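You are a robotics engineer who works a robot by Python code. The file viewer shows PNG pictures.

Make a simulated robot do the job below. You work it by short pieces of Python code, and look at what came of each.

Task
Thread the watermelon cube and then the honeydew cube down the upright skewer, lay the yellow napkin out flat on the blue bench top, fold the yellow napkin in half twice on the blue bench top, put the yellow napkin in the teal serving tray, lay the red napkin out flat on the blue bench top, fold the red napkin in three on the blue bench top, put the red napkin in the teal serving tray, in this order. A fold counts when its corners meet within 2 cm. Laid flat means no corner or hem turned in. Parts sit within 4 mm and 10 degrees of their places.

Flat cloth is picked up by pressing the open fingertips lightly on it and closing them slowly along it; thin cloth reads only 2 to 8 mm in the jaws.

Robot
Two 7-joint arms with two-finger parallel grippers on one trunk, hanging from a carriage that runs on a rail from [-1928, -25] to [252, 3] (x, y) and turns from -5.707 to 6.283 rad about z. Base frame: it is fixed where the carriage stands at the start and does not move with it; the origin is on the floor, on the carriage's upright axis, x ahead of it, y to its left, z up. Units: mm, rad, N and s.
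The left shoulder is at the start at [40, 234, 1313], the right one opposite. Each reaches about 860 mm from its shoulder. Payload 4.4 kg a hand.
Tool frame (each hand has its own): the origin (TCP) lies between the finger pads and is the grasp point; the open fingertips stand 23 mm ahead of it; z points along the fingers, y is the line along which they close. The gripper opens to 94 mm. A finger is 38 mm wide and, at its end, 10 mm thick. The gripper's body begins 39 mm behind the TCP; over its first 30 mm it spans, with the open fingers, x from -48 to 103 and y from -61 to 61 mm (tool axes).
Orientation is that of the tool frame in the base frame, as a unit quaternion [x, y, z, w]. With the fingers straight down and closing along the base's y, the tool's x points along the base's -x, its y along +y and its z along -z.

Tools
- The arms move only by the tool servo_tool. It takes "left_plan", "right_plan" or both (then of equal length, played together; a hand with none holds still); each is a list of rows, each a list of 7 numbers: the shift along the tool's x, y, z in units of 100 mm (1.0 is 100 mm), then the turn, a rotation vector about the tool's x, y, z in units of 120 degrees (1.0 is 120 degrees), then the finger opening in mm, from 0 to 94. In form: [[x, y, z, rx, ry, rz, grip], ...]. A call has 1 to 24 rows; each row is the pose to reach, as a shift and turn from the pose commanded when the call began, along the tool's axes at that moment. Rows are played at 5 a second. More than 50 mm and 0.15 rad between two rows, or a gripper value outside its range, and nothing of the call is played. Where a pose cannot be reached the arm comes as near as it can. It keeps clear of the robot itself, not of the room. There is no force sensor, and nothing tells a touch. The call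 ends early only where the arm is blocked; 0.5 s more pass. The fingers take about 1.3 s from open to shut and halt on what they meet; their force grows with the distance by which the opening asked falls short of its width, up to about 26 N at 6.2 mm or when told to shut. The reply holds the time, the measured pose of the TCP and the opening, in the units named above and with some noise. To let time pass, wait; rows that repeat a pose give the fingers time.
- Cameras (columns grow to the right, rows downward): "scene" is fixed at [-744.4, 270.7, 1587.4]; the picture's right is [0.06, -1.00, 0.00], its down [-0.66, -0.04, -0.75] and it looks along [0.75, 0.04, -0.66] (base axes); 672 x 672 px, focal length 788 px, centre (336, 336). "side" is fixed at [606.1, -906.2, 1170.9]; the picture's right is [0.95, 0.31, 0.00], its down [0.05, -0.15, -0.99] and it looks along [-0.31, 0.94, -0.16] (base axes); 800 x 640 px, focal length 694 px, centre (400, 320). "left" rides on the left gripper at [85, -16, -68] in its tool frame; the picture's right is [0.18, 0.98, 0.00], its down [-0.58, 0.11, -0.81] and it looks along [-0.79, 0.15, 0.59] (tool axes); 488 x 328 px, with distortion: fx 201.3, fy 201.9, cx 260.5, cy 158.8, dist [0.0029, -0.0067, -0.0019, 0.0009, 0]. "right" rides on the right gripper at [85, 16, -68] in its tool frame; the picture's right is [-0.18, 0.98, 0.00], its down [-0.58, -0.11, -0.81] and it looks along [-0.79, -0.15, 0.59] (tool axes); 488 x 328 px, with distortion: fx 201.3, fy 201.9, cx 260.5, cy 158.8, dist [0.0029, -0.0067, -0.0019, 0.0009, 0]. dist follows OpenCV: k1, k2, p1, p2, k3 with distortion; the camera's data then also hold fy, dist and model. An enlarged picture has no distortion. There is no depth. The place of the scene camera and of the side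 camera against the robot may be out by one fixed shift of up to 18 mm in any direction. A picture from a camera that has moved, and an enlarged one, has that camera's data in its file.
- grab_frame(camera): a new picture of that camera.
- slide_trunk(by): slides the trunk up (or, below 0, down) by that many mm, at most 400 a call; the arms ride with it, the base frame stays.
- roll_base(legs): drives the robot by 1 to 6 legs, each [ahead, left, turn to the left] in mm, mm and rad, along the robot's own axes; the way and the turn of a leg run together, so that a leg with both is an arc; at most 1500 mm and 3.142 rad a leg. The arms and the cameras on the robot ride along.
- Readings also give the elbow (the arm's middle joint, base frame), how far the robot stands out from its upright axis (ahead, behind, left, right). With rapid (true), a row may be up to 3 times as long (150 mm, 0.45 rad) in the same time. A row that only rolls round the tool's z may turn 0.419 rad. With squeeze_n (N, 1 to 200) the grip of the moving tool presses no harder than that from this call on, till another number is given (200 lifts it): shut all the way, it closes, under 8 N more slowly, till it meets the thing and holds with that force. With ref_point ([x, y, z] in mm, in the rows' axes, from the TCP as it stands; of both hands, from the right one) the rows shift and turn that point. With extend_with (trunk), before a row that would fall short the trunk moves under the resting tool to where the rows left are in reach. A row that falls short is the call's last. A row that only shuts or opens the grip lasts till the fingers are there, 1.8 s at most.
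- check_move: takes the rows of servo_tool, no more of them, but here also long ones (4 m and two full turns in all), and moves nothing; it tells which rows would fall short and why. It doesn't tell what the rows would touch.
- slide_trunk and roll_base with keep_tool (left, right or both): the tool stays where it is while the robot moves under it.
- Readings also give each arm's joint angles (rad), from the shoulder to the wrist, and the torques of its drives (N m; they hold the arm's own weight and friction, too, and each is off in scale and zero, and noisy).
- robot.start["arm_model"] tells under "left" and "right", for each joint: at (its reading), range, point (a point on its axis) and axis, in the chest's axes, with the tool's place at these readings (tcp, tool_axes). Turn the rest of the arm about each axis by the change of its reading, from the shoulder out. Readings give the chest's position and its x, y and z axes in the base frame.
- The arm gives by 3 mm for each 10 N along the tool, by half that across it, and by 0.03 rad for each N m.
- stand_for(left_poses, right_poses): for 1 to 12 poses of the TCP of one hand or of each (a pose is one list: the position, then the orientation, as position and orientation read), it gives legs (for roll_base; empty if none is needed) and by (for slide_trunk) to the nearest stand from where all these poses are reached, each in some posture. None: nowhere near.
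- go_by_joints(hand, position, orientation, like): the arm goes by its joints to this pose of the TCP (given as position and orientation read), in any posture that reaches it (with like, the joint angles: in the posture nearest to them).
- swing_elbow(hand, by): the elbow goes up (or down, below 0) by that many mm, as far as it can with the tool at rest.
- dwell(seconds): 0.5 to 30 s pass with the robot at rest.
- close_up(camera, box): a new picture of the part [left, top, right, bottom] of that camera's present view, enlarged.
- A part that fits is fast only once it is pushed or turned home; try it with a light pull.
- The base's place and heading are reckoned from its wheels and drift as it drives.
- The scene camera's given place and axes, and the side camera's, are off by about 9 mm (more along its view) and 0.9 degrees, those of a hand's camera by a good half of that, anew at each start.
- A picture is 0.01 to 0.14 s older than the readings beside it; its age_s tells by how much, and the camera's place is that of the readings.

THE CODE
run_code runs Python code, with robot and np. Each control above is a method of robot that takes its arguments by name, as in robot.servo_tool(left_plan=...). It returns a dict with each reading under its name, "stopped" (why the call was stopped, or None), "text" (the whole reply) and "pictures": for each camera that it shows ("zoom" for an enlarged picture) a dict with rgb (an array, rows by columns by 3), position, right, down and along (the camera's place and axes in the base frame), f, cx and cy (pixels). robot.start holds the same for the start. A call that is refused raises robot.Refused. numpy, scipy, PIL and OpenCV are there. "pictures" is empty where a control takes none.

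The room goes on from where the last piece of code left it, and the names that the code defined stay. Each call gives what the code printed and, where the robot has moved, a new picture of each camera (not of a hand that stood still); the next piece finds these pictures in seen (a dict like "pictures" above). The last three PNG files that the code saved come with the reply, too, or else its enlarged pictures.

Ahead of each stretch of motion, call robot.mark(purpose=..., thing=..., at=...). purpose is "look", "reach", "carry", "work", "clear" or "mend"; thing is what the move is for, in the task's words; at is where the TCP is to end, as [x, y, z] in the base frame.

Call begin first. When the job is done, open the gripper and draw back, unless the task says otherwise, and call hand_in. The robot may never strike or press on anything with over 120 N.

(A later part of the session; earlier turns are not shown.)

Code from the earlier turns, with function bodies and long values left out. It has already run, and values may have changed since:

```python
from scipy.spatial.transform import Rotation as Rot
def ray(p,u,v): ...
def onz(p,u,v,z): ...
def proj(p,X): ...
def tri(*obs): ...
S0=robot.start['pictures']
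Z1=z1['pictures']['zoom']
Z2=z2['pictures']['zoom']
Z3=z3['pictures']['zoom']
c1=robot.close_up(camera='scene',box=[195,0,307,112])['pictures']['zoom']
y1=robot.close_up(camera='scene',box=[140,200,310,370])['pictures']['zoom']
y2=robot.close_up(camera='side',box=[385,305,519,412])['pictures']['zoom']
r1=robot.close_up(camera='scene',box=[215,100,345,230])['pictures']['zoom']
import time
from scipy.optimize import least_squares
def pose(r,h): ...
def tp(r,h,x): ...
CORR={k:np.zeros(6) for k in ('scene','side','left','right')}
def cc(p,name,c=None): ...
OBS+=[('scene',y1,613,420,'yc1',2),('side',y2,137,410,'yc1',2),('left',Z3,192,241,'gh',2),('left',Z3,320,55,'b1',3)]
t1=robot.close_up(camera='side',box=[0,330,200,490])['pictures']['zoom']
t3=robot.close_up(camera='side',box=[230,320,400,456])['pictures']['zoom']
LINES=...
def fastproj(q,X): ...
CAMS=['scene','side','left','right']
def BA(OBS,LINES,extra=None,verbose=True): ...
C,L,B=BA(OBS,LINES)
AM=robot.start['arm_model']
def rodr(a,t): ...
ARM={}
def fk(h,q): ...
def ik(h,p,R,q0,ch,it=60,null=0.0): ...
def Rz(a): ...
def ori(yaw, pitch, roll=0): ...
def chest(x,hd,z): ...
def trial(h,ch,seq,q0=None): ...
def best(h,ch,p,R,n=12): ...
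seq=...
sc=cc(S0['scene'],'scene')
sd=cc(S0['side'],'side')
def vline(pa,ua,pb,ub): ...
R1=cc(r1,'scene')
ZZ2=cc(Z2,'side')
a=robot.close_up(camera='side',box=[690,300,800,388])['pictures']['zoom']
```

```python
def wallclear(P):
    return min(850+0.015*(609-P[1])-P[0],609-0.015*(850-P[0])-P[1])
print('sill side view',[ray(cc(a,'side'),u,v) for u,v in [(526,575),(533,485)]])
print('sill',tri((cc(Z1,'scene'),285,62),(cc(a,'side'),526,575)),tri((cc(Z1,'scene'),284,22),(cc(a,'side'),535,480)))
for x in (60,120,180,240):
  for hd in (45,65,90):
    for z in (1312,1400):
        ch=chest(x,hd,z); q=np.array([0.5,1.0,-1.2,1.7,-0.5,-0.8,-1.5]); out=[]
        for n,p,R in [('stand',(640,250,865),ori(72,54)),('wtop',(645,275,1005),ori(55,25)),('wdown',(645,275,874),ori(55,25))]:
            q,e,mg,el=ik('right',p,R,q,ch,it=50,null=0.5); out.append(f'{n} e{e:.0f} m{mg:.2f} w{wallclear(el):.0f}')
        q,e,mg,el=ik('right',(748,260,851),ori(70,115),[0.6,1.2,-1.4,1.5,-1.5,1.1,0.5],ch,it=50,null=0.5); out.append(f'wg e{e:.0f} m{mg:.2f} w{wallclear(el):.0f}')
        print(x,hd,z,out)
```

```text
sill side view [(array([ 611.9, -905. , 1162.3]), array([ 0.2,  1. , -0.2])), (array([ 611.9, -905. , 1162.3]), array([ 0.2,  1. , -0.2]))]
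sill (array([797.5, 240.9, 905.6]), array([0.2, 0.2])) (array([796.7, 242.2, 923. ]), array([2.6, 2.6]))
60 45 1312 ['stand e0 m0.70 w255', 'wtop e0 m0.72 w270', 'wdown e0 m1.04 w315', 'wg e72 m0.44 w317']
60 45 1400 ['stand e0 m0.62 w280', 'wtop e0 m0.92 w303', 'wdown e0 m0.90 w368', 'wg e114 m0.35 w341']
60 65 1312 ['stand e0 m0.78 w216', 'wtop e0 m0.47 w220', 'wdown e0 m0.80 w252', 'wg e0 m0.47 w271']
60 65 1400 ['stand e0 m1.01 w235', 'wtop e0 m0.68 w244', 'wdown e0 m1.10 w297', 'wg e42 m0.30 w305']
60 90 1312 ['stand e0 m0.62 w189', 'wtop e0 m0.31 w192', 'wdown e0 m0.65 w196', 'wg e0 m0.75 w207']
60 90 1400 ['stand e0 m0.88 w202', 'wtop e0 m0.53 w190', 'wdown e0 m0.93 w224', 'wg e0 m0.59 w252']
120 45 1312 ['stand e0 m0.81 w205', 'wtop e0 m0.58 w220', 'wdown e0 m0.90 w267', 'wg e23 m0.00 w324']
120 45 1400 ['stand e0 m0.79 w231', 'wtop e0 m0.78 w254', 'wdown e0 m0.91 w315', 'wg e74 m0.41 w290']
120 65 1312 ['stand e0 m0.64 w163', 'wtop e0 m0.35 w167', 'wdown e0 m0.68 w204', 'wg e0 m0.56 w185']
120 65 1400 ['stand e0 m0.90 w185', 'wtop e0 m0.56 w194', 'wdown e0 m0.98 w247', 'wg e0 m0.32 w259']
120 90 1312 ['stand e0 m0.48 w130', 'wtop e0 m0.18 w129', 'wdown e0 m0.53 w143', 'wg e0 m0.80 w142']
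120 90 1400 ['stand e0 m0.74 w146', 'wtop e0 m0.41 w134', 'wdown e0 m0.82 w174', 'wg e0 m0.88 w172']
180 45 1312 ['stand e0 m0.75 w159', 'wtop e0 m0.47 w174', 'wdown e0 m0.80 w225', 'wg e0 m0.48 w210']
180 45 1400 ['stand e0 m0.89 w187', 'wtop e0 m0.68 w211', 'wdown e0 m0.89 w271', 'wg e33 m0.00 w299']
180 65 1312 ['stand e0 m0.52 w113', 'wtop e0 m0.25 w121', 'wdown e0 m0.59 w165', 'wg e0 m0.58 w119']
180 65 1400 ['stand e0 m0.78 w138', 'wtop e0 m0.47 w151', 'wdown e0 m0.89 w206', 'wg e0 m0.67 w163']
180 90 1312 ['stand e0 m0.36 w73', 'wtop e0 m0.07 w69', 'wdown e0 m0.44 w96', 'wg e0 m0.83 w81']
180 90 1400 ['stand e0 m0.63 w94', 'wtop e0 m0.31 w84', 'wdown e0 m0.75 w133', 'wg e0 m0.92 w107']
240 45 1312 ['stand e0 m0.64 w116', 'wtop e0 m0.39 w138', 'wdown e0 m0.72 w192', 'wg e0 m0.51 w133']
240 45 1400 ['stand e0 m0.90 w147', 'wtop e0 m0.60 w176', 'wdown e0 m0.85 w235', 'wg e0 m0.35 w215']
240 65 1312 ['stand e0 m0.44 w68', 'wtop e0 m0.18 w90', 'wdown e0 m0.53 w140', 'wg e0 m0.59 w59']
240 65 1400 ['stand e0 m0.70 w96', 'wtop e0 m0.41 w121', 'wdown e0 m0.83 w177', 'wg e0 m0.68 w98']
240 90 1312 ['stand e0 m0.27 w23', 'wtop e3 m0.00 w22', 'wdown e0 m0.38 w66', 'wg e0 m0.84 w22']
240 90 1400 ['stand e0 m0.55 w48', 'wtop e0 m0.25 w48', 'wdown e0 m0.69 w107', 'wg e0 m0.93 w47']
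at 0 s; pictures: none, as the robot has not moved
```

```python
from scipy.interpolate import CubicSpline, PchipInterpolator
from scipy.spatial.transform import RotationSpline, Slerp
ST={'r':robot.start}; CMD={}; GRIP={'left':94.,'right':94.}
def sync(r,hands=('left','right')):
    ST['r']=r
    for h in hands: CMD[h]=pose(r,h)
sync(robot.start)
def curch(r=None):
    r=r or ST['r']; return np.array(r['chest position'],float),np.array(r['chest axes'],float).T
def dense(h,wps,start=None,smooth=True,n=400):
    # wps: (p,R,grip); None keeps the last value
    p0,R0_=start or CMD[h]; P=[p0];Rs=[R0_];G=[GRIP[h]]
    for w in wps:
        w=list(w)+[None]*(3-len(w))
        P.append(P[-1] if w[0] is None else np.array(w[0],float));Rs.append(Rs[-1] if w[1] is None else w[1]);G.append(G[-1] if w[2] is None else w[2])
    P=np.array(P);RR=Rot.from_matrix(np.array(Rs))
    d=np.maximum(np.linalg.norm(np.diff(P,axis=0),axis=1),(RR[:-1].inv()*RR[1:]).magnitude()*300)+1e-3
    s=np.concatenate([[0],np.cumsum(d)]);t=np.linspace(0,s[-1],n)
    Pd=PchipInterpolator(s,P)(t) if smooth and len(P)>2 else np.stack([np.interp(t,s,P[:,i]) for i in range(3)],1)
    return Pd,Slerp(s,RR)(np.clip(t,0,s[-1])),np.interp(t,s,G)
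def timeit(Pd,Rd,step,ang):
    c=np.maximum(np.linalg.norm(np.diff(Pd,axis=0),axis=1)/step,(Rd[:-1].inv()*Rd[1:]).magnitude()/ang)+1e-9
    return np.concatenate([[0],np.cumsum(c)])
def profile(n,ease=True):
    v=np.ones(n)
    if ease and n>=4: v[0]=0.55;v[-1]=0.4;v[-2]=0.8
    return np.cumsum(v)/v.sum(),v.sum()
def plan(step=40,ang=0.135,smooth=True,n=None,ease=True,**hw):
    D={h:dense(h,w,smooth=smooth) for h,w in hw.items()}
    T={h:timeit(D[h][0],D[h][1],step,ang) for h in D}
    need=max(t[-1] for t in T.values())
    if n is None:
        n=1
        while profile(n,ease)[1]<need: n+=1
    fr=profile(n,ease)[0];out={}
    for h,(Pd,Rd,Gd) in D.items():
        t=T[h];tt=np.clip(fr*t[-1],0,t[-1])
        out[h]=list(zip(np.stack([np.interp(tt,t,Pd[:,i]) for i in range(3)],1),Slerp(t,Rd)(tt).as_matrix(),np.interp(tt,t,Gd)))
    return out
def torows(h,ps):
    p0,R0_=CMD[h]
    return [list(map(float,list(R0_.T@(p-p0)/100)+list(Rot.from_matrix(R0_.T@R).as_rotvec()/np.radians(120))+[np.clip(g,0,94)])) for p,R,g in ps]
def sim(pl,every=3,ch=None,null=0.1):
    for h,ps in pl.items():
        q=np.array(ST['r'][h+'_joint angles']);print(h,len(ps),'rows')
        for i,(p,R,g) in enumerate(ps):
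            q,e,mg,el=ik(h,p,R,q,ch or curch(),it=14,null=null)
            if i%every==every-1 or i==len(ps)-1 or e>1: print(f'  {i} {p} e{e:.1f} m{mg:.2f}',np.array2string(q,precision=2),el)
def check(pl):
    k=max(1,int(np.ceil(len(next(iter(pl.values())))/24)))
    r=robot.check_move(**{h+'_plan':torows(h,ps[::-1][::k][::-1]) for h,ps in pl.items()}); print(r['text'])
def show(r,hs=('left','right')):
    for h in hs:
        p,R=pose(r,h); print(h,p,'dev',p-CMD[h][0],round(Rot.from_matrix(R@CMD[h][1].T).magnitude(),3),'grip',r[h+'_grip_width'],'q',np.array2string(np.array(r[h+'_joint angles']),precision=2),'elb',r[h+'_elbow'])
    print('t',r['time_s'],'chest',r['chest position'],'stopped',r['stopped'])
def run(pl,quiet=False,**kw):
    n=len(next(iter(pl.values())));k=int(np.ceil(n/24));cuts=np.linspace(0,n,k+1).round().astype(int)
    for a_,b_ in zip(cuts[:-1],cuts[1:]):
        r=robot.servo_tool(**{h+'_plan':torows(h,ps[a_:b_]) for h,ps in pl.items()},**kw); ST['r']=r
        bad=bool(r['stopped'])
        for h,ps in pl.items():
            CMD[h]=(ps[b_-1][0],ps[b_-1][1]);GRIP[h]=float(ps[b_-1][2])
            if np.linalg.norm(pose(r,h)[0]-CMD[h][0])>12: bad=True
        if bad:
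            print('!!',r['text']); sync(r,list(pl)); raise RuntimeError('move fell short')
    if not quiet: show(r,list(pl))
    return r
def grip(quiet=False,sq=None,**hg):
    return run({h:[(CMD[h][0],CMD[h][1],g)] for h,g in hg.items()},quiet=quiet,**({'squeeze_n':sq} if sq else {}))
# stand geometry
foot=L['foot'];ax=(L['tip']-foot)/np.linalg.norm(L['tip']-foot)
# poses wanted after the turn (robot at x=160, heading 90, trunk +88), expressed for the present stand
def pre(p,R): return Rz(-90)@(np.array(p,float)-[160,0,88]),Rz(-90)@R
pR,RR_=pre((625,215,1130),ori(71,60)); pL,RL_=pre((-60,130,1090),ori(45,80))
print(pR,pL)
pl=plan(step=45,ang=0.145,right=[(pR,RR_)],left=[(pL,RL_)])
sim(pl);check(pl)
```

```text
[ 215. -465. 1042.] [ 130.  220. 1002.]
right 21 rows
  2 [ 572.2 -395.7 1170.8] e0.0 m0.06 [ 1.73  0.96 -1.76  1.52 -1.56  1.57 -2.94] [ 277.7 -523.6 1344.8]
  3 [ 551.4 -399.7 1163.3] e8.7 m0.00 [ 1.74  1.01 -1.78  1.62 -1.6   1.56 -3.  ] [ 262.8 -535.4 1343.5]
  4 [ 530.6 -403.7 1155.8] e35.6 m0.00 [ 1.76  1.06 -1.82  1.71 -1.64  1.55 -3.  ] [ 247.5 -546.  1344.5]
  5 [ 509.9 -407.8 1148.3] e62.5 m0.00 [ 1.82  1.1  -1.91  1.81 -1.67  1.52 -3.  ] [ 232.  -555.2 1349.7]
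  6 [ 489.1 -411.8 1140.8] e88.7 m0.00 [ 1.91  1.14 -2.05  1.9  -1.7   1.47 -3.  ] [ 216.7 -562.6 1359.9]
  7 [ 468.3 -415.8 1133.4] e114.2 m0.00 [ 2.03  1.16 -2.21  1.98 -1.74  1.42 -3.  ] [ 201.7 -568.3 1371.9]
  8 [ 447.6 -419.9 1125.9] e137.9 m0.00 [ 2.19  1.17 -2.42  2.07 -1.78  1.34 -3.  ] [ 187.8 -571.4 1388.4]
  9 [ 426.8 -423.9 1118.4] e195.9 m0.00 [ 2.35  1.17 -2.57  2.14 -1.82  1.26 -3.  ] [ 173.3 -572.8 1406.6]
  10 [ 406.  -427.9 1110.9] e250.9 m0.00 [ 2.39  1.26 -2.57  2.22 -1.9   1.28 -3.  ] [ 148.7 -585.7 1389.8]
  11 [ 385.3 -432.  1103.4] e300.9 m0.00 [ 2.41  1.37 -2.57  2.29 -1.99  1.33 -3.  ] [ 119.5 -598.4 1361.7]
  12 [ 364.5 -436.  1095.9] e332.6 m0.00 [ 2.38  1.5  -2.57  2.35 -2.1   1.4  -3.  ] [  88.8 -606.9 1325.7]
  13 [ 343.7 -440.  1088.4] e343.2 m0.00 [ 2.26  1.61 -2.53  2.42 -2.23  1.45 -3.  ] [  59.4 -609.5 1295.1]
  14 [ 323.  -444.  1080.9] e390.4 m0.00 [ 1.95  1.69 -2.26  2.47 -2.31  1.41 -3.  ] [  27.1 -609.2 1285.4]
  15 [ 302.2 -448.1 1073.5] e424.2 m0.00 [ 1.55  1.75 -1.94  2.51 -2.38  1.3  -3.  ] [   2.2 -608.4 1301.6]
  16 [ 281.4 -452.1 1066. ] e450.1 m0.00 [ 1.01  1.81 -1.55  2.51 -2.5   1.12 -3.  ] [ -10.3 -605.7 1343.9]
  17 [ 260.7 -456.1 1058.5] e336.2 m0.00 [-0.05  2.03 -0.85  2.51 -2.86  0.81 -3.  ] [  67.  -580.9 1455.4]
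  18 [ 239.9 -460.2 1051. ] e386.5 m0.00 [-0.68  2.39 -0.75  2.51 -2.86  1.08 -3.  ] [ 220.8 -505.5 1499. ]
  19 [ 223.3 -463.4 1045. ] e475.6 m0.00 [-0.84  2.48 -0.83  2.51 -2.86  1.29 -3.  ] [ 263.8 -482.2 1484.2]
  20 [ 215. -465. 1042.] e513.4 m0.00 [-0.98  2.57 -0.87  2.51 -2.86  1.41 -3.  ] [ 300.5 -458.6 1463.7]
left 21 rows
  1 [ 408.4  438.4 1083.4] e2.0 m0.00 [ 1.46 -0.4   1.65  2.01  1.71  1.52  1.71] [ 394.3  116.4 1270.9]
  2 [ 393.1  426.4 1078.9] e19.6 m0.00 [ 1.5  -0.4   1.71  2.08  1.7   1.48  1.79] [ 395.3  116.3 1282.5]
  3 [ 377.8  414.4 1074.4] e29.2 m0.00 [ 1.57 -0.4   1.8   2.14  1.69  1.42  1.86] [ 396.3  115.8 1302.8]
  4 [ 362.5  402.4 1070. ] e26.1 m0.00 [ 1.66 -0.4   1.92  2.2   1.68  1.32  1.93] [ 395.5  114.8 1332.6]
  5 [ 347.2  390.4 1065.5] e12.8 m0.00 [ 1.76 -0.4   2.05  2.25  1.67  1.21  1.99] [ 391.8  113.3 1363.5]
  6 [ 331.9  378.4 1061. ] e1.6 m0.00 [ 1.82 -0.4   2.14  2.31  1.7   1.14  2.06] [ 387.8  111.9 1383.7]
  8 [ 301.3  354.4 1052.1] e0.0 m0.04 [ 1.91 -0.36  2.3   2.42  1.78  1.03  2.16] [ 384.8  123.  1411. ]
  10 [ 270.7  330.4 1043.1] e9.2 m0.00 [ 1.96 -0.3   2.44  2.51  1.93  0.95  2.22] [ 384.7  141.8 1428.9]
  11 [ 255.4  318.4 1038.7] e47.0 m0.00 [ 1.98 -0.27  2.5   2.51  2.03  0.93  2.24] [ 385.7  150.8 1432.7]
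  12 [ 240.1  306.4 1034.2] e84.7 m0.00 [ 1.98 -0.25  2.56  2.51  2.13  0.93  2.26] [ 387.2  158.4 1433.5]
  13 [ 224.8  294.4 1029.7] e121.5 m0.00 [ 1.94 -0.29  2.57  2.51  2.21  1.    2.33] [ 388.9  144.5 1417.9]
  14 [ 209.5  282.4 1025.2] e155.5 m0.00 [ 1.88 -0.36  2.57  2.51  2.27  1.11  2.44] [ 388.   119.8 1394.6]
  15 [ 194.2  270.4 1020.8] e183.3 m0.00 [ 1.81 -0.4   2.57  2.51  2.34  1.2   2.56] [ 387.   103.4 1371.3]
  16 [ 178.9  258.4 1016.3] e212.5 m0.00 [ 1.77 -0.4   2.57  2.51  2.42  1.27  2.64] [ 389.2  103.4 1356.8]
  17 [ 163.7  246.4 1011.8] e242.7 m0.00 [ 1.73 -0.4   2.57  2.51  2.5   1.34  2.73] [ 390.8  103.4 1341.5]
  18 [ 148.4  234.4 1007.4] e272.4 m0.00 [ 1.68 -0.4   2.57  2.51  2.58  1.41  2.83] [ 391.8  103.4 1324.3]
  19 [ 136.1  224.8 1003.8] e295.0 m0.00 [ 1.64 -0.4   2.57  2.51  2.65  1.47  2.91] [ 392.   103.4 1308.7]
  20 [ 130.  220. 1002.] e305.2 m0.00 [ 1.61 -0.4   2.57  2.51  2.68  1.5   2.95] [ 391.8  103.4 1299.6]
left hand would fall short: row 11, 12, 13, 14, 15, 16, 17, 18, 19, 20, 21 (row 11: joint 4 at its end (1 is at the shoulder); short by 7.0 mm and 0.035 rad; the last pose is in reach with the trunk moved by 150.0 mm; with extend_with the robot looks for a place from which the rows are in reach)
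right hand would fall short: row 5, 6, 7, 8, 9, 10, 11, 12, 13, 14, 15, 16, 17, 18, 19, 20, 21 (row 5: joint 7 at its end (1 is at the shoulder); short by 26.0 mm and 0.157 rad; the last pose is in reach with the trunk moved by 50.0 mm; with extend_with the robot looks for a place from which the rows are in reach)
at 0 s; pictures: scene, side
```

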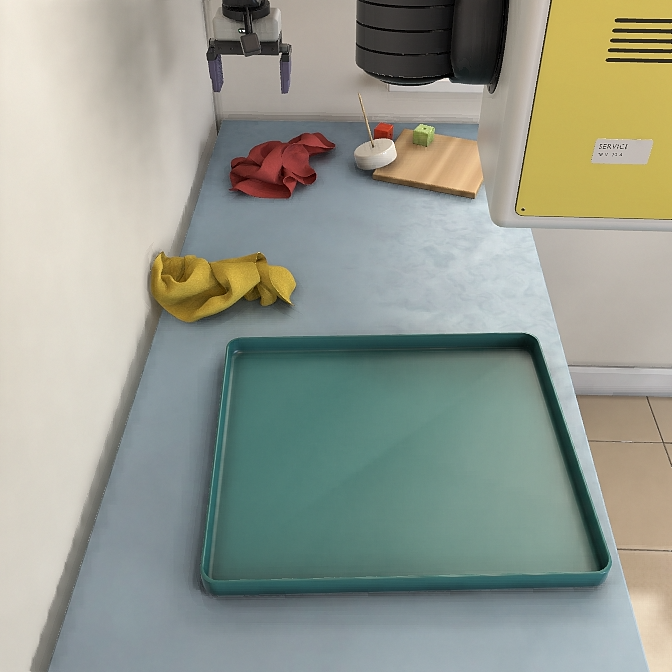

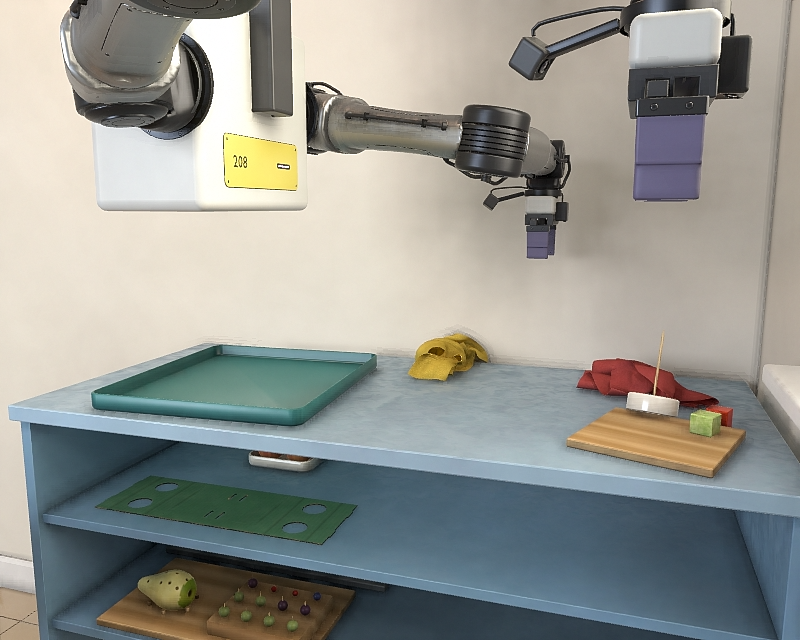

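```python
ch1=chest(160,90,1400); ch0=(np.array([0,0,1400.]),np.eye(3))
def pre(p,R): return Rz(-90)@(np.array(p,float)-[160,0,0]),Rz(-90)@R
PR=((650,262,1050),ori(71,55)); PL=((170,430,985),ori(50,55))
print('right');best('right',ch1,*PR,n=16);print('left');best('left',ch1,*PL,n=16)
def jpath(h,q1,ch,n=8):
    q0=np.array(ST['r'][h+'_joint angles'])
    for s in np.linspace(0,1,n+1):
        x,R,P,A=fk(h,q0+(q1-q0)*s); f=lambda v:ch[1]@v+ch[0]
        print('  tcp',f(x),'cam',f(x+R@[100,0,-80]),'wrist',f(P[5]),'elb',f(P[3]))
qR=ik('right',*PR,[0,1.1,-1.1,2,-0.7,-0.8,-1.1],ch1,it=40,null=0.2)[0];print(np.array2string(qR,precision=2));jpath('right',qR,ch0)
qL=ik('left',*PL,[0.3,0.3,0.7,1.8,0,-0.3,0],ch1,it=40,null=0.2)[0];print(np.array2string(qL,precision=2));jpath('left',qL,ch0)
```

```text
right
   m 0.20 [-0.59  0.35  0.65  2.32 -2.58  1.3   0.13] [ 538.8 -131.1 1098.2]
   m 0.20 [ 1.03 -0.2   1.99  2.32 -0.25 -1.77  1.31] [ 347.   353.7 1198.6]
   m 0.20 [-0.14 -0.09  0.98  2.32  0.41 -1.64  2.65] [ 387.2    6.3 1025.8]
   m 0.20 [-0.89  0.75  0.52  2.32  0.51 -1.02 -2.51] [ 659.8 -148.9 1212.9]
   m 0.20 [ 0.2   1.76 -1.27  2.32 -0.1  -0.76 -1.15] [ 767.7   40.8 1442. ]
   m 0.18 [ 1.43  0.06  2.31  2.32  2.68  1.57 -2.33] [ 440.8  405.9 1328.2]
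   m 0.13 [ 2.64  1.26  2.44  2.32 -0.26 -0.8  -0.83] [ 757.1  106.8 1471.7]
left
   m 0.63 [ 0.97  0.44 -1.72  1.88  0.38 -1.02 -2.09] [-205.3  328.4 1197.8]
   m 0.21 [-0.02 -0.17 -0.4   1.88  0.04 -1.35  2.8 ] [   0.5   62.7 1032.4]
   m 0.11 [ 1.03  0.43 -1.8   1.88 -2.76  1.    1.13] [-201.9  340.2 1213.3]
   m 0.09 [ 0.78  0.44 -1.49  1.88 -2.77  1.09  0.84] [-207.2  288.  1150.8]
[ 0.    1.78 -1.09  2.32 -0.14 -0.77 -1.08]
  tcp [ 625.1 -384.5 1277.3] cam [ 524.9 -384.2 1357.1] wrist [ 624.8 -384.  1439.3] elb [ 314.8 -488.1 1435.8]
  tcp [ 596.3 -357.5 1187.1] cam [ 495.9 -359.6 1266.6] wrist [ 589.7 -408.9 1340.6] elb [ 284.5 -519.1 1381.2]
  tcp [ 557.5 -340.1 1128.7] cam [ 462.9 -335.6 1214.9] wrist [ 536.7 -431.2 1261. ] elb [ 241.5 -546.1 1341.9]
  tcp [ 517.3 -338.8 1093.8] cam [ 437.4 -326.  1193. ] wrist [ 472.5 -450.1 1202.6] elb [ 191.7 -568.9 1320.9]
  tcp [ 477.5 -354.7 1072.5] cam [ 420.9 -338.  1186.2] wrist [ 403.3 -464.4 1165.7] elb [ 141.8 -586.9 1319.2]
  tcp [ 435.1 -384.1 1057.9] cam [ 406.3 -370.7 1181.9] wrist [ 335.  -473.3 1148.8] elb [  98.2 -599.9 1335.3]
  tcp [ 386.1 -420.9 1047.4] cam [ 383.8 -416.2 1175.4] wrist [ 272.2 -475.8 1148.7] elb [  66.5 -607.6 1366. ]
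  tcp [ 328.1 -458.1 1043.3] cam [ 346.9 -463.5 1169.8] wrist [ 218.1 -471.3 1161.5] elb [  51.1 -609.9 1406. ]
  tcp [ 262. -490. 1050.] cam [ 296.1 -501.7 1172.9] wrist [ 174.2 -459.8 1182.7] elb [  54.2 -606.6 1449.1]
[-0.04 -0.23 -0.35  1.88  0.01 -1.36  2.72]
  tcp [ 432.3  456.8 1178. ] cam [ 332.   456.9 1257.7] wrist [ 431.7  456.9 1340. ] elb [ 397.4  131.7 1345.3]
  tcp [ 394.4  544.4 1222.2] cam [ 318.4  486.5 1307.5] wrist [ 436.2  454.  1350. ] elb [ 385.2  136.9 1288. ]
  tcp [ 401.4  581.3 1309.7] cam [ 332.3  487.4 1362.7] wrist [ 449.   432.5 1352.6] elb [ 363.3  140.5 1233. ]
  tcp [ 460.4  548.6 1390.3] cam [ 373.1  456.5 1407.8] wrist [ 465.6  393.8 1342.6] elb [ 331.8  142.5 1181.7]
  tcp [ 546.5  450.5 1414.5] cam [ 433.2  392.1 1426. ] wrist [ 479.2  340.2 1316.9] elb [ 291.2  143.2 1135.7]
  tcp [ 614.6  313.1 1360.1] cam [ 494.9  297.  1402.6] wrist [ 481.6  274.7 1275.9] elb [ 242.   143.  1096.6]
  tcp [ 623.8  172.3 1241.9] cam [ 533.3  181.8 1332.1] wrist [ 465.5  201.5 1223.7] elb [ 185.3  142.  1065.9]
  tcp [ 557.8   59.5 1101.6] cam [ 524.5   65.  1225.1] wrist [ 425.2  124.9 1167.8] elb [ 122.3  140.8 1045.5]
  tcp [430. -10. 985.] cam [ 457.6  -33.2 1107.9] wrist [ 358.8   49.7 1117.7] elb [  55.   139.7 1036.6]
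at 0 s; pictures: none, as the robot has not moved
```

```python
def ik_elbow(h,p,R,q0,ch,j,val):
    # posture on the self-motion where joint j is near val
    q=np.array(q0,float)
    for k in range(60):
        q[j]+=np.clip(val-q[j],-0.1,0.1); q,e,mg,el=ik(h,p,R,q,ch,it=10)
    return q,e,mg,el
qR,e,mg,el=ik_elbow('right',*PR,qR,ch1,1,1.25);print(np.array2string(qR,precision=2),e,mg,el);jpath('right',qR,ch0)
qL,e,mg,el=ik_elbow('left',*PL,[0.97,0.44,-1.72,1.88,0.38,-1.02,-2.09],ch1,2,-1.2);print(np.array2string(qL,precision=2),e,mg,el)
q=np.array(ST['r']['left_joint angles'])
for s in np.linspace(0,1,8)[1:]:
    p=np.array([432,457,1178])*(1-s)+s*np.array([560,230,1170]); q,e,mg,el=ik('left',p,ori(180,90),q,ch0,it=14,null=0.05)
    print(p,round(e,1),np.array2string(q,precision=2),el)
for s in np.linspace(0,1,9):
    x,R,P,A=fk('left',q+(qL-q)*s); print('tcp',x+ch0[0],'wrist',P[5]+ch0[0],'elb',P[3]+ch0[0])
```

```text
[ 0.15  1.76 -1.22  2.32 -0.11 -0.76 -1.14] 8.547056744842627e-07 0.19576216787969702 [ 767.5   44.  1443.8]
  tcp [ 625.1 -384.5 1277.3] cam [ 524.9 -384.2 1357.1] wrist [ 624.8 -384.  1439.3] elb [ 314.8 -488.1 1435.8]
  tcp [ 597.5 -357.9 1191.7] cam [ 496.6 -360.2 1270.5] wrist [ 590.4 -408.3 1345.4] elb [ 285.2 -518.7 1385.3]
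  tcp [ 560.5 -339.5 1135.6] cam [ 464.7 -335.7 1220.6] wrist [ 539.5 -429.6 1268.6] elb [ 244.3 -545.4 1348.3]
  tcp [ 521.9 -336.2 1101.7] cam [ 439.8 -324.2 1199.2] wrist [ 477.5 -447.3 1210.9] elb [ 196.9 -568.  1327.5]
  tcp [ 483.6 -350.  1080.3] cam [ 423.8 -333.7 1192.4] wrist [ 410.1 -460.8 1172.9] elb [ 148.5 -586.  1323.9]
  tcp [ 442.1 -378.3 1064.3] cam [ 410.  -364.6 1187.5] wrist [ 342.2 -469.3 1153.7] elb [ 104.5 -599.1 1336.9]
  tcp [ 392.9 -415.5 1051.6] cam [ 388.1 -410.  1179.5] wrist [ 278.3 -472.2 1151.1] elb [  70.  -607.2 1363.9]
  tcp [ 332.7 -454.8 1044.8] cam [ 350.2 -459.5 1171.6] wrist [ 221.7 -469.1 1161.9] elb [  49.  -610.  1401.2]
  tcp [ 262. -490. 1050.] cam [ 296.1 -501.7 1172.9] wrist [ 174.2 -459.8 1182.7] elb [  44.  -607.5 1443.8]
[ 0.54  0.39 -1.2   1.88  0.33 -1.18 -2.56] 6.651962210236441e-13 0.44375153492717123 [-191.6  234.2 1100.3]
[ 450.3  424.6 1176.9] 29.3 [ 1.43 -0.4   1.58  1.91  1.71  1.55  1.66] [ 393.5  116.8 1350.1]
[ 468.6  392.1 1175.7] 89.8 [ 1.45 -0.4   1.6   1.91  1.7   1.52  1.75] [ 394.3  116.8 1356.5]
[ 486.9  359.7 1174.6] 146.6 [ 1.5  -0.4   1.66  1.9   1.67  1.47  1.83] [ 395.8  116.7 1371.3]
[ 505.1  327.3 1173.4] 175.5 [ 1.65 -0.4   1.86  1.88  1.58  1.32  1.91] [ 396.1  115.7 1418.3]
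[ 523.4  294.9 1172.3] 86.9 [ 1.94 -0.4   2.3   1.79  1.33  1.    2.07] [ 377.2  109.5 1509.3]
[ 541.7  262.4 1171.1] 21.9 [ 2.07 -0.4   2.56  1.71  1.09  0.83  2.28] [ 361.3  104.  1544.8]
[ 560.  230. 1170.] 56.8 [ 2.07 -0.4   2.57  1.65  1.03  0.83  2.41] [ 361.4  103.7 1544.5]
tcp [ 561.1  265.4 1177.6] wrist [ 558.8  265.  1339.6] elb [ 361.4  103.7 1544.5]
tcp [ 520.2  512.5 1230.8] wrist [ 520.3  420.1 1363.9] elb [ 393.3  148.9 1495.3]
tcp [ 447.2  665.  1380.7] wrist [ 465.7  511.9 1430.3] elb [ 410.8  189.7 1441.4]
tcp [ 418.1  674.  1573.4] wrist [ 433.6  523.4 1515.9] elb [ 415.4  224.4 1384.6]
tcp [ 470.8  546.  1710.6] wrist [ 443.8  458.3 1577.1] elb [ 407.8  252.9 1325.2]
tcp [ 574.2  339.3 1704. ] wrist [ 484.1  340.9 1569.5] elb [ 387.6  277.  1263.6]
tcp [ 645.8  136.3 1531.3] wrist [ 513.4  208.4 1471.8] elb [ 352.7  299.4 1201.9]
tcp [ 605.7    8.3 1253.9] wrist [ 482.   100.9 1302.4] elb [ 301.3  323.5 1145. ]
tcp [430. -10. 985.] wrist [ 358.8   49.7 1117.7] elb [ 234.2  351.6 1100.3]
at 0 s; pictures: none, as the robot has not moved
```

```python
PL=((130,440,990),ori(180,90))
qL,e,mg,el=ik_elbow('left',*PL,[0.6,0.4,-1.2,1.88,0.8,-1.3,-0.5],ch1,2,-1.0);print(np.array2string(qL,precision=2),e,mg,el)
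q0=np.array(ST['r']['left_joint angles'])
BODY=np.array([[0,57,23],[0,-57,23],[104,0,-76],[-48,0,-60],[0,61,-40],[0,-61,-40]],float)
def segcost(h,qa,qb,ch,n=10):
    xs=[];pen=0;Rs=[]
    for s in np.linspace(0,1,n+1):
        x,R,P,A=fk(h,qa+(qb-qa)*s); X=(ch[1]@(x[:,None]+R@BODY.T)).T+ch[0]; xs.append(x);Rs.append(R)
        pen+=max(0,X[:,1].max()-530)+max(0,X[:,0].max()-760)+max(0,940-X[:,2].min())
    xs=np.array(xs);d=xs[-1]-xs[0];t=np.clip((xs-xs[0])@d/(d@d+1e-6),0,1);dev=np.linalg.norm(xs-xs[0]-t[:,None]*d,axis=1).max()
    RR=Rot.from_matrix(np.array(Rs))
    return np.linalg.norm(np.diff(xs,axis=0),axis=1).sum()+60*(RR[:-1].inv()*RR[1:]).magnitude().sum()+60*np.abs(qb-qa).max()+5*pen+5*max(0,dev-140),dev,pen
from scipy.optimize import minimize
rg=ARM['left']['rg'];bestq=None
for init in ([0.9,-0.35,0.6,1.9,2.2,1.2,1.5],[0.8,-0.2,0.3,1.9,1.5,0.0,1.0]):
    s=minimize(lambda q:segcost('left',q0,q,ch0)[0]+segcost('left',q,qL,ch0)[0],init,method='Powell',bounds=[(a_+0.05,b_-0.05) for a_,b_ in rg],options=dict(maxfev=900))
    print(round(s.fun),np.array2string(s.x,precision=2),segcost('left',q0,s.x,ch0),segcost('left',s.x,qL,ch0))
    if bestq is None or s.fun<bestq[0]: bestq=(s.fun,s.x)
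q1=bestq[1]
for qa,qb in ((q0,q1),(q1,qL)):
    for s in np.linspace(0,1,6):
        x,R,P,A=fk('left',qa+(qb-qa)*s); print('tcp',x+ch0[0],'z',np.array2string(R[:,2],precision=2),'wrist',P[5]+ch0[0],'elb',P[3]+ch0[0])
```

```text
[ 0.59  0.24 -1.    1.69  0.63 -1.8  -0.53] 7.707238842498484e-12 0.20684628551689666 [-138.8  260.5 1102.5]
2836 [-0.    0.06 -0.8   1.8   1.5   1.96 -0.79] (np.float64(1408.4563658410457), np.float64(108.80937304421056), np.float64(84.91393072458368)) (np.float64(1427.7046034930613), np.float64(207.6758851855695), 0)
2206 [-0.39 -0.35 -0.42  1.58 -0.27  1.02 -0.41] (np.float64(1525.1477685116454), np.float64(91.35436586447653), np.float64(77.84162377360167)) (np.float64(680.7458253125567), np.float64(140.0009862281196), 0)
tcp [ 432.3  456.8 1178. ] z [ 0. -0. -1.] wrist [ 431.7  456.9 1340. ] elb [ 397.4  131.7 1345.3]
tcp [ 379.3  505.7 1202.9] z [-0.52  0.48 -0.71] wrist [ 463.   428.7 1318.3] elb [ 360.3  130.1 1233.3]
tcp [ 395.6  479.8 1248.6] z [-0.6   0.8  -0.03] wrist [ 493.2  350.6 1253.9] elb [ 287.   124.2 1139.1]
tcp [ 448.7  360.8 1243. ] z [-0.19  0.79  0.59] wrist [ 479.9  233.6 1147.5] elb [ 184.   115.1 1074. ]
tcp [ 450.2  165.2 1167.4] z [0.38 0.43 0.82] wrist [ 388.4   96.  1034.5] elb [  61.8  104.3 1048.1]
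tcp [ 330.7  -57.1 1085.2] z [ 0.7  -0.1   0.71] wrist [217.1 -40.3 970.9] elb [ -65.1   93.6 1067.8]
tcp [ 330.7  -57.1 1085.2] z [ 0.7  -0.1   0.71] wrist [217.1 -40.3 970.9] elb [ -65.1   93.6 1067.8]
tcp [ 411.9  -92.4 1069.8] z [ 0.84 -0.36  0.41] wrist [ 276.4  -33.9 1003. ] elb [  -2.5  132.6 1040.7]
tcp [ 454.2 -124.5 1041.4] z [ 0.79 -0.61  0.02] wrist [ 326.4  -25.  1038.6] elb [  66.3  173.1 1030.2]
tcp [ 462.2 -124.1 1004.5] z [ 0.58 -0.69 -0.44] wrist [ 369.   -12.2 1075.4] elb [ 136.5  214.6 1037.3]
tcp [452.1 -70.9 977.9] z [ 0.28 -0.47 -0.83] wrist [ 406.4    5.9 1113. ] elb [ 202.8  256.7 1062. ]
tcp [440.  30. 990.] z [-0. -0. -1.] wrist [ 440.   30. 1152.] elb [ 260.5  298.8 1102.5]
at 0 s; pictures: none, as the robot has not moved
```

```python
def cem(f,mu,sg,lo,hi,it=22,n=60,seed=0):
    rs=np.random.RandomState(seed);mu=np.array(mu,float);C_=np.diag(np.array(sg,float)**2);b=(f(mu),mu)
    for k in range(it):
        X=np.clip(rs.multivariate_normal(mu,C_,n),lo,hi);v=np.array([f(x) for x in X]);i=np.argsort(v)[:n//5]
        if v[i[0]]<b[0]: b=(v[i[0]],X[i[0]])
        d=X[i]-mu; mu=X[i].mean(0);C_=0.5*C_+0.5*d.T@d/len(i)
    return b
qL,e,mg,el=ik_elbow('left',*PL,qL,ch1,2,-1.35);print(np.array2string(qL,precision=2),e,mg,el)
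t0=time.time()
v,q1=cem(lambda q:segcost('left',q0,q,ch0,6)[0]+segcost('left',q,qL,ch0,6)[0],[0.8,-0.3,0.4,1.9,1.8,0.3,1.2],[.3,.2,.5,.3,.6,.7,.6],rg[:,0]+.04,rg[:,1]-.04)
print(time.time()-t0,v,np.array2string(q1,precision=2),segcost('left',q0,q1,ch0),segcost('left',q1,qL,ch0))
for qa,qb in ((q0,q1),(q1,qL)):
    for s in np.linspace(0,1,6):
        x,R,P,A=fk('left',qa+(qb-qa)*s); print('tcp',x+ch0[0],'z',np.array2string(R[:,2],precision=2),'wrist',P[5]+ch0[0],'elb',P[3]+ch0[0])
```

```text
[ 0.85  0.35 -1.35  1.69  0.9  -1.59 -0.31] 1.9010248414853006e-13 0.4171767551157606 [-172.6  316.7 1165.4]
9.383269548416138 1935.6075169614605 [ 0.04 -0.36 -0.41  1.06  0.18  1.26  0.34] (np.float64(1279.5041181766342), np.float64(141.58305857404338), np.float64(39.06160431135356)) (np.float64(764.6391074292148), np.float64(139.92503196310392), 0)
tcp [ 432.3  456.8 1178. ] z [ 0. -0. -1.] wrist [ 431.7  456.9 1340. ] elb [ 397.4  131.7 1345.3]
tcp [ 438.   492.1 1210.5] z [-0.38  0.44 -0.81] wrist [ 499.   420.4 1342.3] elb [ 373.2  129.5 1261.5]
tcp [ 483.8  461.  1242.9] z [-0.47  0.83 -0.3 ] wrist [ 560.1  326.9 1292.3] elb [ 327.7  123.1 1185.4]
tcp [ 544.   346.9 1231.1] z [-0.18  0.94  0.28] wrist [ 572.7  194.2 1185.2] elb [ 262.1  113.5 1122. ]
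tcp [ 554.7  159.9 1154.4] z [0.33 0.68 0.66] wrist [ 500.5   50.3 1048.1] elb [ 178.9  102.2 1076.8]
tcp [ 449.3  -56.1 1042.1] z [0.71 0.11 0.7 ] wrist [335.1 -74.5 928.7] elb [  83.    91.  1055.3]
tcp [ 449.3  -56.1 1042.1] z [0.71 0.11 0.7 ] wrist [335.1 -74.5 928.7] elb [  83.    91.  1055.3]
tcp [ 526.4 -103.4 1072.4] z [ 0.81 -0.29  0.51] wrist [395.8 -55.8 989.2] elb [ 138.2  136.  1050.8]
tcp [ 547.4 -149.9 1075. ] z [ 0.72 -0.67  0.17] wrist [ 430.2  -41.5 1047.6] elb [ 193.1  183.4 1060.6]
tcp [ 524.6 -156.4 1043.6] z [ 0.5  -0.81 -0.32] wrist [ 444.2  -25.7 1095.3] elb [ 243.6  232.4 1084.1]
tcp [ 481.9  -94.6 1000.9] z [ 0.23 -0.57 -0.79] wrist [ 445.4   -2.9 1129.4] elb [ 285.9  282.4 1119.9]
tcp [440.  30. 990.] z [ 0.  0. -1.] wrist [ 440.   30. 1152.] elb [ 316.7  332.6 1165.4]
at 0 s; pictures: none, as the robot has not moved
```

```python
def upcost(qa,qb):
    return max(0,max(fk('left',qa+(qb-qa)*s)[1][2,2] for s in np.linspace(0,1,5))-0.0)*1500
for init in ([0.8,-0.35,0.5,1.8,2.5,1.2,1.8],[0.7,-0.3,0.3,1.5,1.9,0.0,1.5]):
    v,q1=cem(lambda q:segcost('left',q0,q,ch0,6)[0]+segcost('left',q,qL,ch0,6)[0]+upcost(q0,q)+upcost(q,qL),init,[.2,.1,.3,.3,.3,.4,.5],rg[:,0]+.04,rg[:,1]-.04,it=25)
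    print(v,np.array2string(q1,precision=2),segcost('left',q0,q1,ch0),segcost('left',q1,qL,ch0))
    for qa,qb in ((q0,q1),(q1,qL)):
        for s in np.linspace(0,1,6):
            x,R,P,A=fk('left',qa+(qb-qa)*s); print('tcp',x+ch0[0],'z',np.array2string(R[:,2],precision=2),'wrist',P[5]+ch0[0],'elb',P[3]+ch0[0])
    globals()['q1_%d'%int(init[5]>0)]=q1
```

```text
2421.1030155532794 [-0.44 -0.36 -0.78  1.48  1.14  0.92  1.13] (np.float64(1538.1400537695788), np.float64(141.88139285072754), np.float64(67.75538043002325)) (np.float64(934.9271952558761), np.float64(144.530725340512), np.float64(7.449081093824361))
tcp [ 432.3  456.8 1178. ] z [ 0. -0. -1.] wrist [ 431.7  456.9 1340. ] elb [ 397.4  131.7 1345.3]
tcp [ 437.9  503.1 1201.3] z [-0.24  0.53 -0.81] wrist [ 476.2  417.  1333. ] elb [ 359.2  128.8 1232.1]
tcp [ 489.6  455.5 1202.6] z [-0.16  0.9  -0.4 ] wrist [ 515.9  309.3 1267.2] elb [ 283.   120.1 1137.1]
tcp [ 528.4  312.8 1138. ] z [ 0.24  0.97 -0.06] wrist [ 489.4  155.9 1148.4] elb [ 174.9  107.8 1072.9]
tcp [ 472.9  102.8 1031. ] z [ 0.72  0.69 -0.02] wrist [ 355.9   -9.2 1034.2] elb [  46.2   94.4 1051.3]
tcp [ 287.2 -122.3  970.5] z [ 0.97  0.17 -0.19] wrist [ 130.6 -149.5 1001.9] elb [ -85.9   82.9 1079.9]
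tcp [ 287.2 -122.3  970.5] z [ 0.97  0.17 -0.19] wrist [ 130.6 -149.5 1001.9] elb [ -85.9   82.9 1079.9]
tcp [ 339.7 -198.2 1026.6] z [ 0.89 -0.45  0.09] wrist [ 195.3 -126.  1012.6] elb [  -5.9  130.1 1041.9]
tcp [ 335.6 -239.6 1039.8] z [ 0.47 -0.88  0.05] wrist [ 259.3  -97.  1031.1] elb [  84.7  179.6 1030.9]
tcp [ 332.9 -214.  1005.2] z [ 0.06 -0.94 -0.33] wrist [ 322.7  -61.6 1058.9] elb [ 175.7  230.4 1049.6]
tcp [ 370.9 -116.1  969.4] z [-0.08 -0.6  -0.8 ] wrist [ 384.1  -19.2 1098.6] elb [ 256.2  281.8 1096.2]
tcp [440.  30. 990.] z [ 0.  0. -1.] wrist [ 440.   30. 1152.] elb [ 316.7  332.6 1165.4]
2415.770975199437 [-0.42 -0.36 -0.76  1.48  1.14  0.89  1.08] (np.float64(1550.3354633861795), np.float64(143.16727852470757), np.float64(68.51709976461404)) (np.float64(900.4650436896802), np.float64(142.36332658009843), np.float64(3.9402364398372356))
tcp [ 432.3  456.8 1178. ] z [ 0. -0. -1.] wrist [ 431.7  456.9 1340. ] elb [ 397.4  131.7 1345.3]
tcp [ 438.6  503.7 1202.1] z [-0.23  0.53 -0.81] wrist [ 476.1  417.1 1333.8] elb [ 359.7  128.5 1233.2]
tcp [ 491.6  456.8 1205.2] z [-0.15  0.91 -0.4 ] wrist [ 516.1  310.2 1269.6] elb [ 284.7  119.7 1138.9]
tcp [ 532.9  314.2 1142.5] z [ 0.25  0.96 -0.06] wrist [ 491.7  157.9 1152.8] elb [ 178.2  107.1 1074.5]
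tcp [ 481.1  103.4 1036.1] z [ 0.73  0.68 -0.02] wrist [ 362.2   -6.7 1038.9] elb [  51.2   93.5 1051.8]
tcp [ 298.6 -123.4  973. ] z [ 0.97  0.15 -0.19] wrist [ 141.3 -147.4 1003.4] elb [ -79.7   81.7 1078.1]
tcp [ 298.6 -123.4  973. ] z [ 0.97  0.15 -0.19] wrist [ 141.3 -147.4 1003.4] elb [ -79.7   81.7 1078.1]
tcp [ 347.2 -199.1 1030.6] z [ 0.88 -0.46  0.09] wrist [ 204.  -124.7 1015.7] elb [  -0.6  129.1 1041.5]
tcp [ 340.4 -239.8 1043.4] z [ 0.46 -0.89  0.05] wrist [ 265.5  -96.4 1034.9] elb [  88.9  178.8 1031.5]
tcp [ 336.1 -213.7 1008. ] z [ 0.06 -0.94 -0.34] wrist [ 326.4  -61.5 1062.4] elb [ 178.3  229.9 1050.6]
tcp [ 372.5 -115.8  971.2] z [-0.08 -0.6  -0.8 ] wrist [ 385.7  -19.3 1100.7] elb [ 257.3  281.5 1097. ]
tcp [440.  30. 990.] z [ 0.  0. -1.] wrist [ 440.   30. 1152.] elb [ 316.7  332.6 1165.4]
at 0 s; pictures: none, as the robot has not moved
```

```python
for tgt,Rt in [((560,250,1080),ori(180,90)),((620,260,1100),ori(180,130)),((620,330,1080),Rz(20)@ori(180,135))]:
    q1,e,mg,el=ik('left',tgt,Rt,[0.75,-0.3,0.45,1.7,2.5,1.2,2.2],ch0,it=60,null=0.2)
    print(tgt,round(e,1),np.array2string(q1,precision=2),segcost('left',q0,q1,ch0),segcost('left',q1,qL,ch0))
    for s in np.linspace(0,1,6):
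        x,R,P,A=fk('left',q1+(qL-q1)*s); print('  tcp',x+ch0[0],'z',np.array2string(R[:,2],precision=2),'wrist',P[5]+ch0[0],'elb',P[3]+ch0[0])
    pl=plan(left=[(np.array(tgt)-[0,0,88],Rt)]);check(pl)
```

```text
(560, 250, 1080) 7.1 [ 0.7  -0.4   0.58  1.56  2.43  1.94  2.58] (np.float64(385.19321710850073), np.float64(63.72776934961689), 0) (np.float64(3447.839848045779), np.float64(448.64301746183725), 0)
  tcp [ 559.9  254.7 1080.1] z [-0.    0.01 -1.  ] wrist [ 559.9  253.7 1242.1] elb [ 285.3  103.8 1147. ]
  tcp [ 667.7  314.5 1264.1] z [ 0.59  0.7  -0.4 ] wrist [ 572.   200.9 1328.7] elb [ 304.8  146.9 1148.1]
  tcp [ 684.2  175.1 1452.5] z [0.77 0.3  0.56] wrist [ 559.2  126.2 1361.7] elb [ 317.7  190.1 1150.6]
  tcp [ 611.1  -54.4 1420.6] z [ 0.5  -0.69  0.53] wrist [ 530.5   57.  1334.8] elb [ 324.1  234.9 1154. ]
  tcp [ 513.7 -125.2 1187.5] z [ 0.14 -0.89 -0.43] wrist [ 490.7   19.  1257.6] elb [ 323.9  282.2 1158.4]
  tcp [440.  30. 990.] z [ 0.  0. -1.] wrist [ 440.   30. 1152.] elb [ 316.7  332.6 1165.4]
every row is in reach
(620, 260, 1100) 5.5 [ 0.56 -0.39  0.52  1.71  2.86  1.39  2.6 ] (np.float64(546.3823603350295), np.float64(82.77994479622902), np.float64(13.385664753488982)) (np.float64(3200.1044614579773), np.float64(427.4042336743423), 0)
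  tcp [ 619.2  261.6 1099.4] z [ 0.64  0.01 -0.77] wrist [ 515.9  260.1 1224.1] elb [ 249.   105.2 1115.6]
  tcp [ 685.5  264.9 1296.3] z [ 0.9   0.42 -0.07] wrist [ 539.1  196.5 1307.7] elb [ 275.6  147.8 1120.3]
  tcp [ 655.6  109.5 1446.9] z [ 0.76 -0.05  0.65] wrist [ 533.1  118.  1341.2] elb [ 295.8  190.8 1128.2]
  tcp [ 560.8  -86.1 1390.2] z [ 0.32 -0.84  0.44] wrist [ 509.6   49.8 1318.7] elb [ 309.7  235.5 1138.3]
  tcp [ 477.3 -126.  1169.8] z [-0.   -0.87 -0.49] wrist [ 477.5   15.4 1248.9] elb [ 316.8  282.6 1150.4]
  tcp [440.  30. 990.] z [ 0.  0. -1.] wrist [ 440.   30. 1152.] elb [ 316.7  332.6 1165.4]
left hand would fall short: row 8, 9 (row 8: joint 2, 3 at its end (1 is at the shoulder); short by 6.0 mm and 0.017 rad; another posture of the arm reaches the last pose; with extend_with the robot looks for a place from which the rows are in reach)
(620, 330, 1080) 0.0 [ 0.53 -0.34  0.56  1.67  2.76  1.17  2.88] (np.float64(878.6266170480957), np.float64(83.28321118211807), np.float64(81.79904256684904)) (np.float64(3269.568009917843), np.float64(437.44750185717584), 0)
  tcp [ 620.  330. 1080.] z [ 0.66  0.24 -0.71] wrist [ 512.4  290.9 1194.6] elb [ 244.7  126.1 1104. ]
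  tcp [ 686.9  298.3 1295. ] z [0.88 0.47 0.07] wrist [ 543.9  223.  1284.3] elb [ 271.8  165.2 1112.4]
  tcp [ 659.7  116.7 1433.8] z [ 0.73 -0.14  0.67] wrist [ 541.7  138.7 1325.1] elb [ 292.6  204.1 1123.4]
  tcp [ 568.1  -78.4 1368.1] z [ 0.31 -0.88  0.36] wrist [ 517.6   63.9 1309.5] elb [ 307.2  244.3 1135.9]
  tcp [ 482.7 -114.7 1158.8] z [ 0.   -0.85 -0.53] wrist [ 482.1   22.3 1245.2] elb [ 315.3  286.9 1149.6]
  tcp [440.  30. 990.] z [ 0.  0. -1.] wrist [ 440.   30. 1152.] elb [ 316.7  332.6 1165.4]
every row is in reach
at 0 s; pictures: scene, side
```

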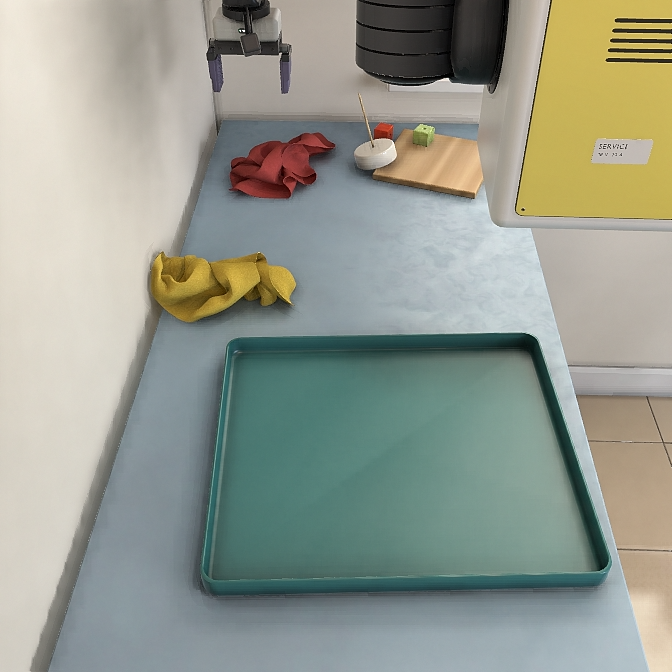

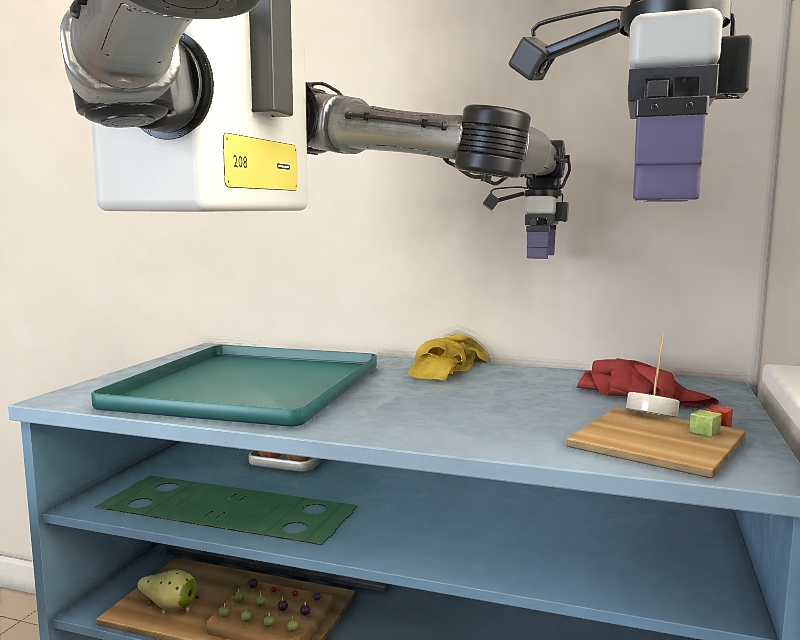

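```python
for qa in ([0.45,-0.3,0.4,1.55,2.4,0.1,2.3],[0.3,-0.3,0.3,1.5,2.2,0.1,1.8],[0.2,-0.3,0.2,1.5,2.2,0.0,1.5]):
    qa=np.array(qa);x,R,P,A=fk('left',qa)
    print(segcost('left',qa,qL,ch0))
    for s in np.linspace(0,1,6):
        x_,R_,P,A=fk('left',qa+(qL-qa)*s); print('  tcp',x_+ch0[0],'z',np.array2string(R_[:,2],precision=2),'x',np.array2string(R_[:,0],precision=2),'wrist',P[5]+ch0[0],'elb',P[3]+ch0[0])
    pl=plan(left=[(x+[0,0,1312],R)]);print(len(pl['left']));check(pl)
```

```text
(np.float64(2377.7988488813107), np.float64(334.7412568020454), 0)
  tcp [ 669.9  309.9 1181. ] z [0.9  0.4  0.19] x [-0.3   0.86 -0.42] wrist [ 524.6  245.  1150.9] elb [ 223.1  135.4 1087.1]
  tcp [ 674.9  162.2 1335.6] z [ 0.77 -0.13  0.62] x [-0.31  0.78  0.54] wrist [ 550.2  183.4 1234.4] elb [ 253.6  172.3 1097.1]
  tcp [ 611.3   -8.5 1359.7] z [ 0.42 -0.75  0.52] x [-0.73  0.06  0.68] wrist [ 543.3  112.3 1276. ] elb [ 278.5  209.5 1110.6]
  tcp [ 528.5 -108.9 1258. ] z [ 0.08 -0.99 -0.08] x [-1.   -0.07 -0.05] wrist [ 516.2   52.1 1270.3] elb [ 297.5  248.2 1126.6]
  tcp [ 468.1  -89.5 1105.7] z [-0.07 -0.68 -0.73] x [-0.67  0.58 -0.47] wrist [ 479.8   20.8 1223.8] elb [ 310.4  289.2 1144.8]
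  tcp [440.  30. 990.] z [ 0.  0. -1.] x [0. 1. 0.] wrist [ 440.   30. 1152.] elb [ 316.7  332.6 1165.4]
16
left hand would fall short: row 8, 9, 10, 11, 12, 13, 14, 15, 16 (row 8: joint 2, 5 at its end (1 is at the shoulder); short by 17.0 mm and 0.105 rad; another posture of the arm reaches the last pose; with extend_with the robot looks for a place from which the rows are in reach)
(np.float64(2105.9913513638758), np.float64(308.5001175388075), 0)
  tcp [ 646.6  258.6 1087.2] z [0.95 0.31 0.05] x [-0.31  0.89  0.33] wrist [ 493.1  207.6 1079.1] elb [ 175.1  132.5 1064.4]
  tcp [ 666.4  114.8 1243.2] z [ 0.85 -0.24  0.47] x [-0.38  0.34  0.86] wrist [ 528.8  153.  1166.8] elb [ 215.6  169.8 1074.1]
  tcp [ 603.7  -37.5 1281. ] z [ 0.47 -0.8   0.38] x [-0.81 -0.22  0.54] wrist [ 527.9   91.9 1219.7] elb [ 250.9  207.8 1090.1]
  tcp [ 518.8 -117.6 1204.6] z [ 0.09 -0.98 -0.16] x [-0.97 -0.05 -0.23] wrist [ 504.6   41.7 1230.6] elb [ 280.1  247.3 1111.1]
  tcp [ 460.6  -88.1 1081.6] z [-0.07 -0.65 -0.75] x [-0.6   0.63 -0.49] wrist [ 472.5   17.8 1203.6] elb [ 302.3  288.8 1136.4]
  tcp [440.  30. 990.] z [ 0.  0. -1.] x [0. 1. 0.] wrist [ 440.   30. 1152.] elb [ 316.7  332.6 1165.4]
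18
left hand would fall short: row 8, 9, 10, 11, 12, 13, 14, 15, 16, 17, 18 (row 8: joint 2, 3, 5 at its end (1 is at the shoulder); short by 17.0 mm and 0.122 rad; another posture of the arm reaches the last pose; with extend_with the robot looks for a place from which the rows are in reach)
(np.float64(1862.4803596120626), np.float64(282.85766866227215), 0)
  tcp [ 624.6  202.2 1058.5] z [0.98 0.17 0.07] x [-0.18  0.76  0.63] wrist [ 465.3  174.8 1047.1] elb [ 141.5  129.7 1053.6]
  tcp [ 637.8   64.4 1202.9] z [ 0.82 -0.37  0.44] x [-0.42  0.14  0.9 ] wrist [ 505.2  125.1 1132.4] elb [ 188.7  167.3 1061.4]
  tcp [ 572.8  -67.8 1238.5] z [ 0.4  -0.86  0.31] x [-0.87 -0.25  0.42] wrist [ 508.5   72.1 1187.9] elb [ 231.3  206.  1077.8]
  tcp [ 493.1 -127.4 1171.9] z [ 0.02 -0.98 -0.21] x [-0.96  0.05 -0.29] wrist [ 490.2   30.9 1206.1] elb [ 267.7  246.3 1101.2]
  tcp [ 446.3  -87.6 1065.7] z [-0.11 -0.63 -0.77] x [-0.55  0.69 -0.48] wrist [ 464.4   14.2 1190.3] elb [ 296.6  288.5 1130.8]
  tcp [440.  30. 990.] z [ 0.  0. -1.] x [0. 1. 0.] wrist [ 440.   30. 1152.] elb [ 316.7  332.6 1165.4]
20
left hand would fall short: row 7, 8, 9, 10, 11, 12, 13, 14, 15, 16, 17, 18, 19, 20 (row 7: joint 2, 3 at its end (1 is at the shoulder); short by 10.0 mm and 0.07 rad; another posture of the arm reaches the last pose; with extend_with the robot looks for a place from which the rows are in reach)
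at 0 s; pictures: scene, side
```

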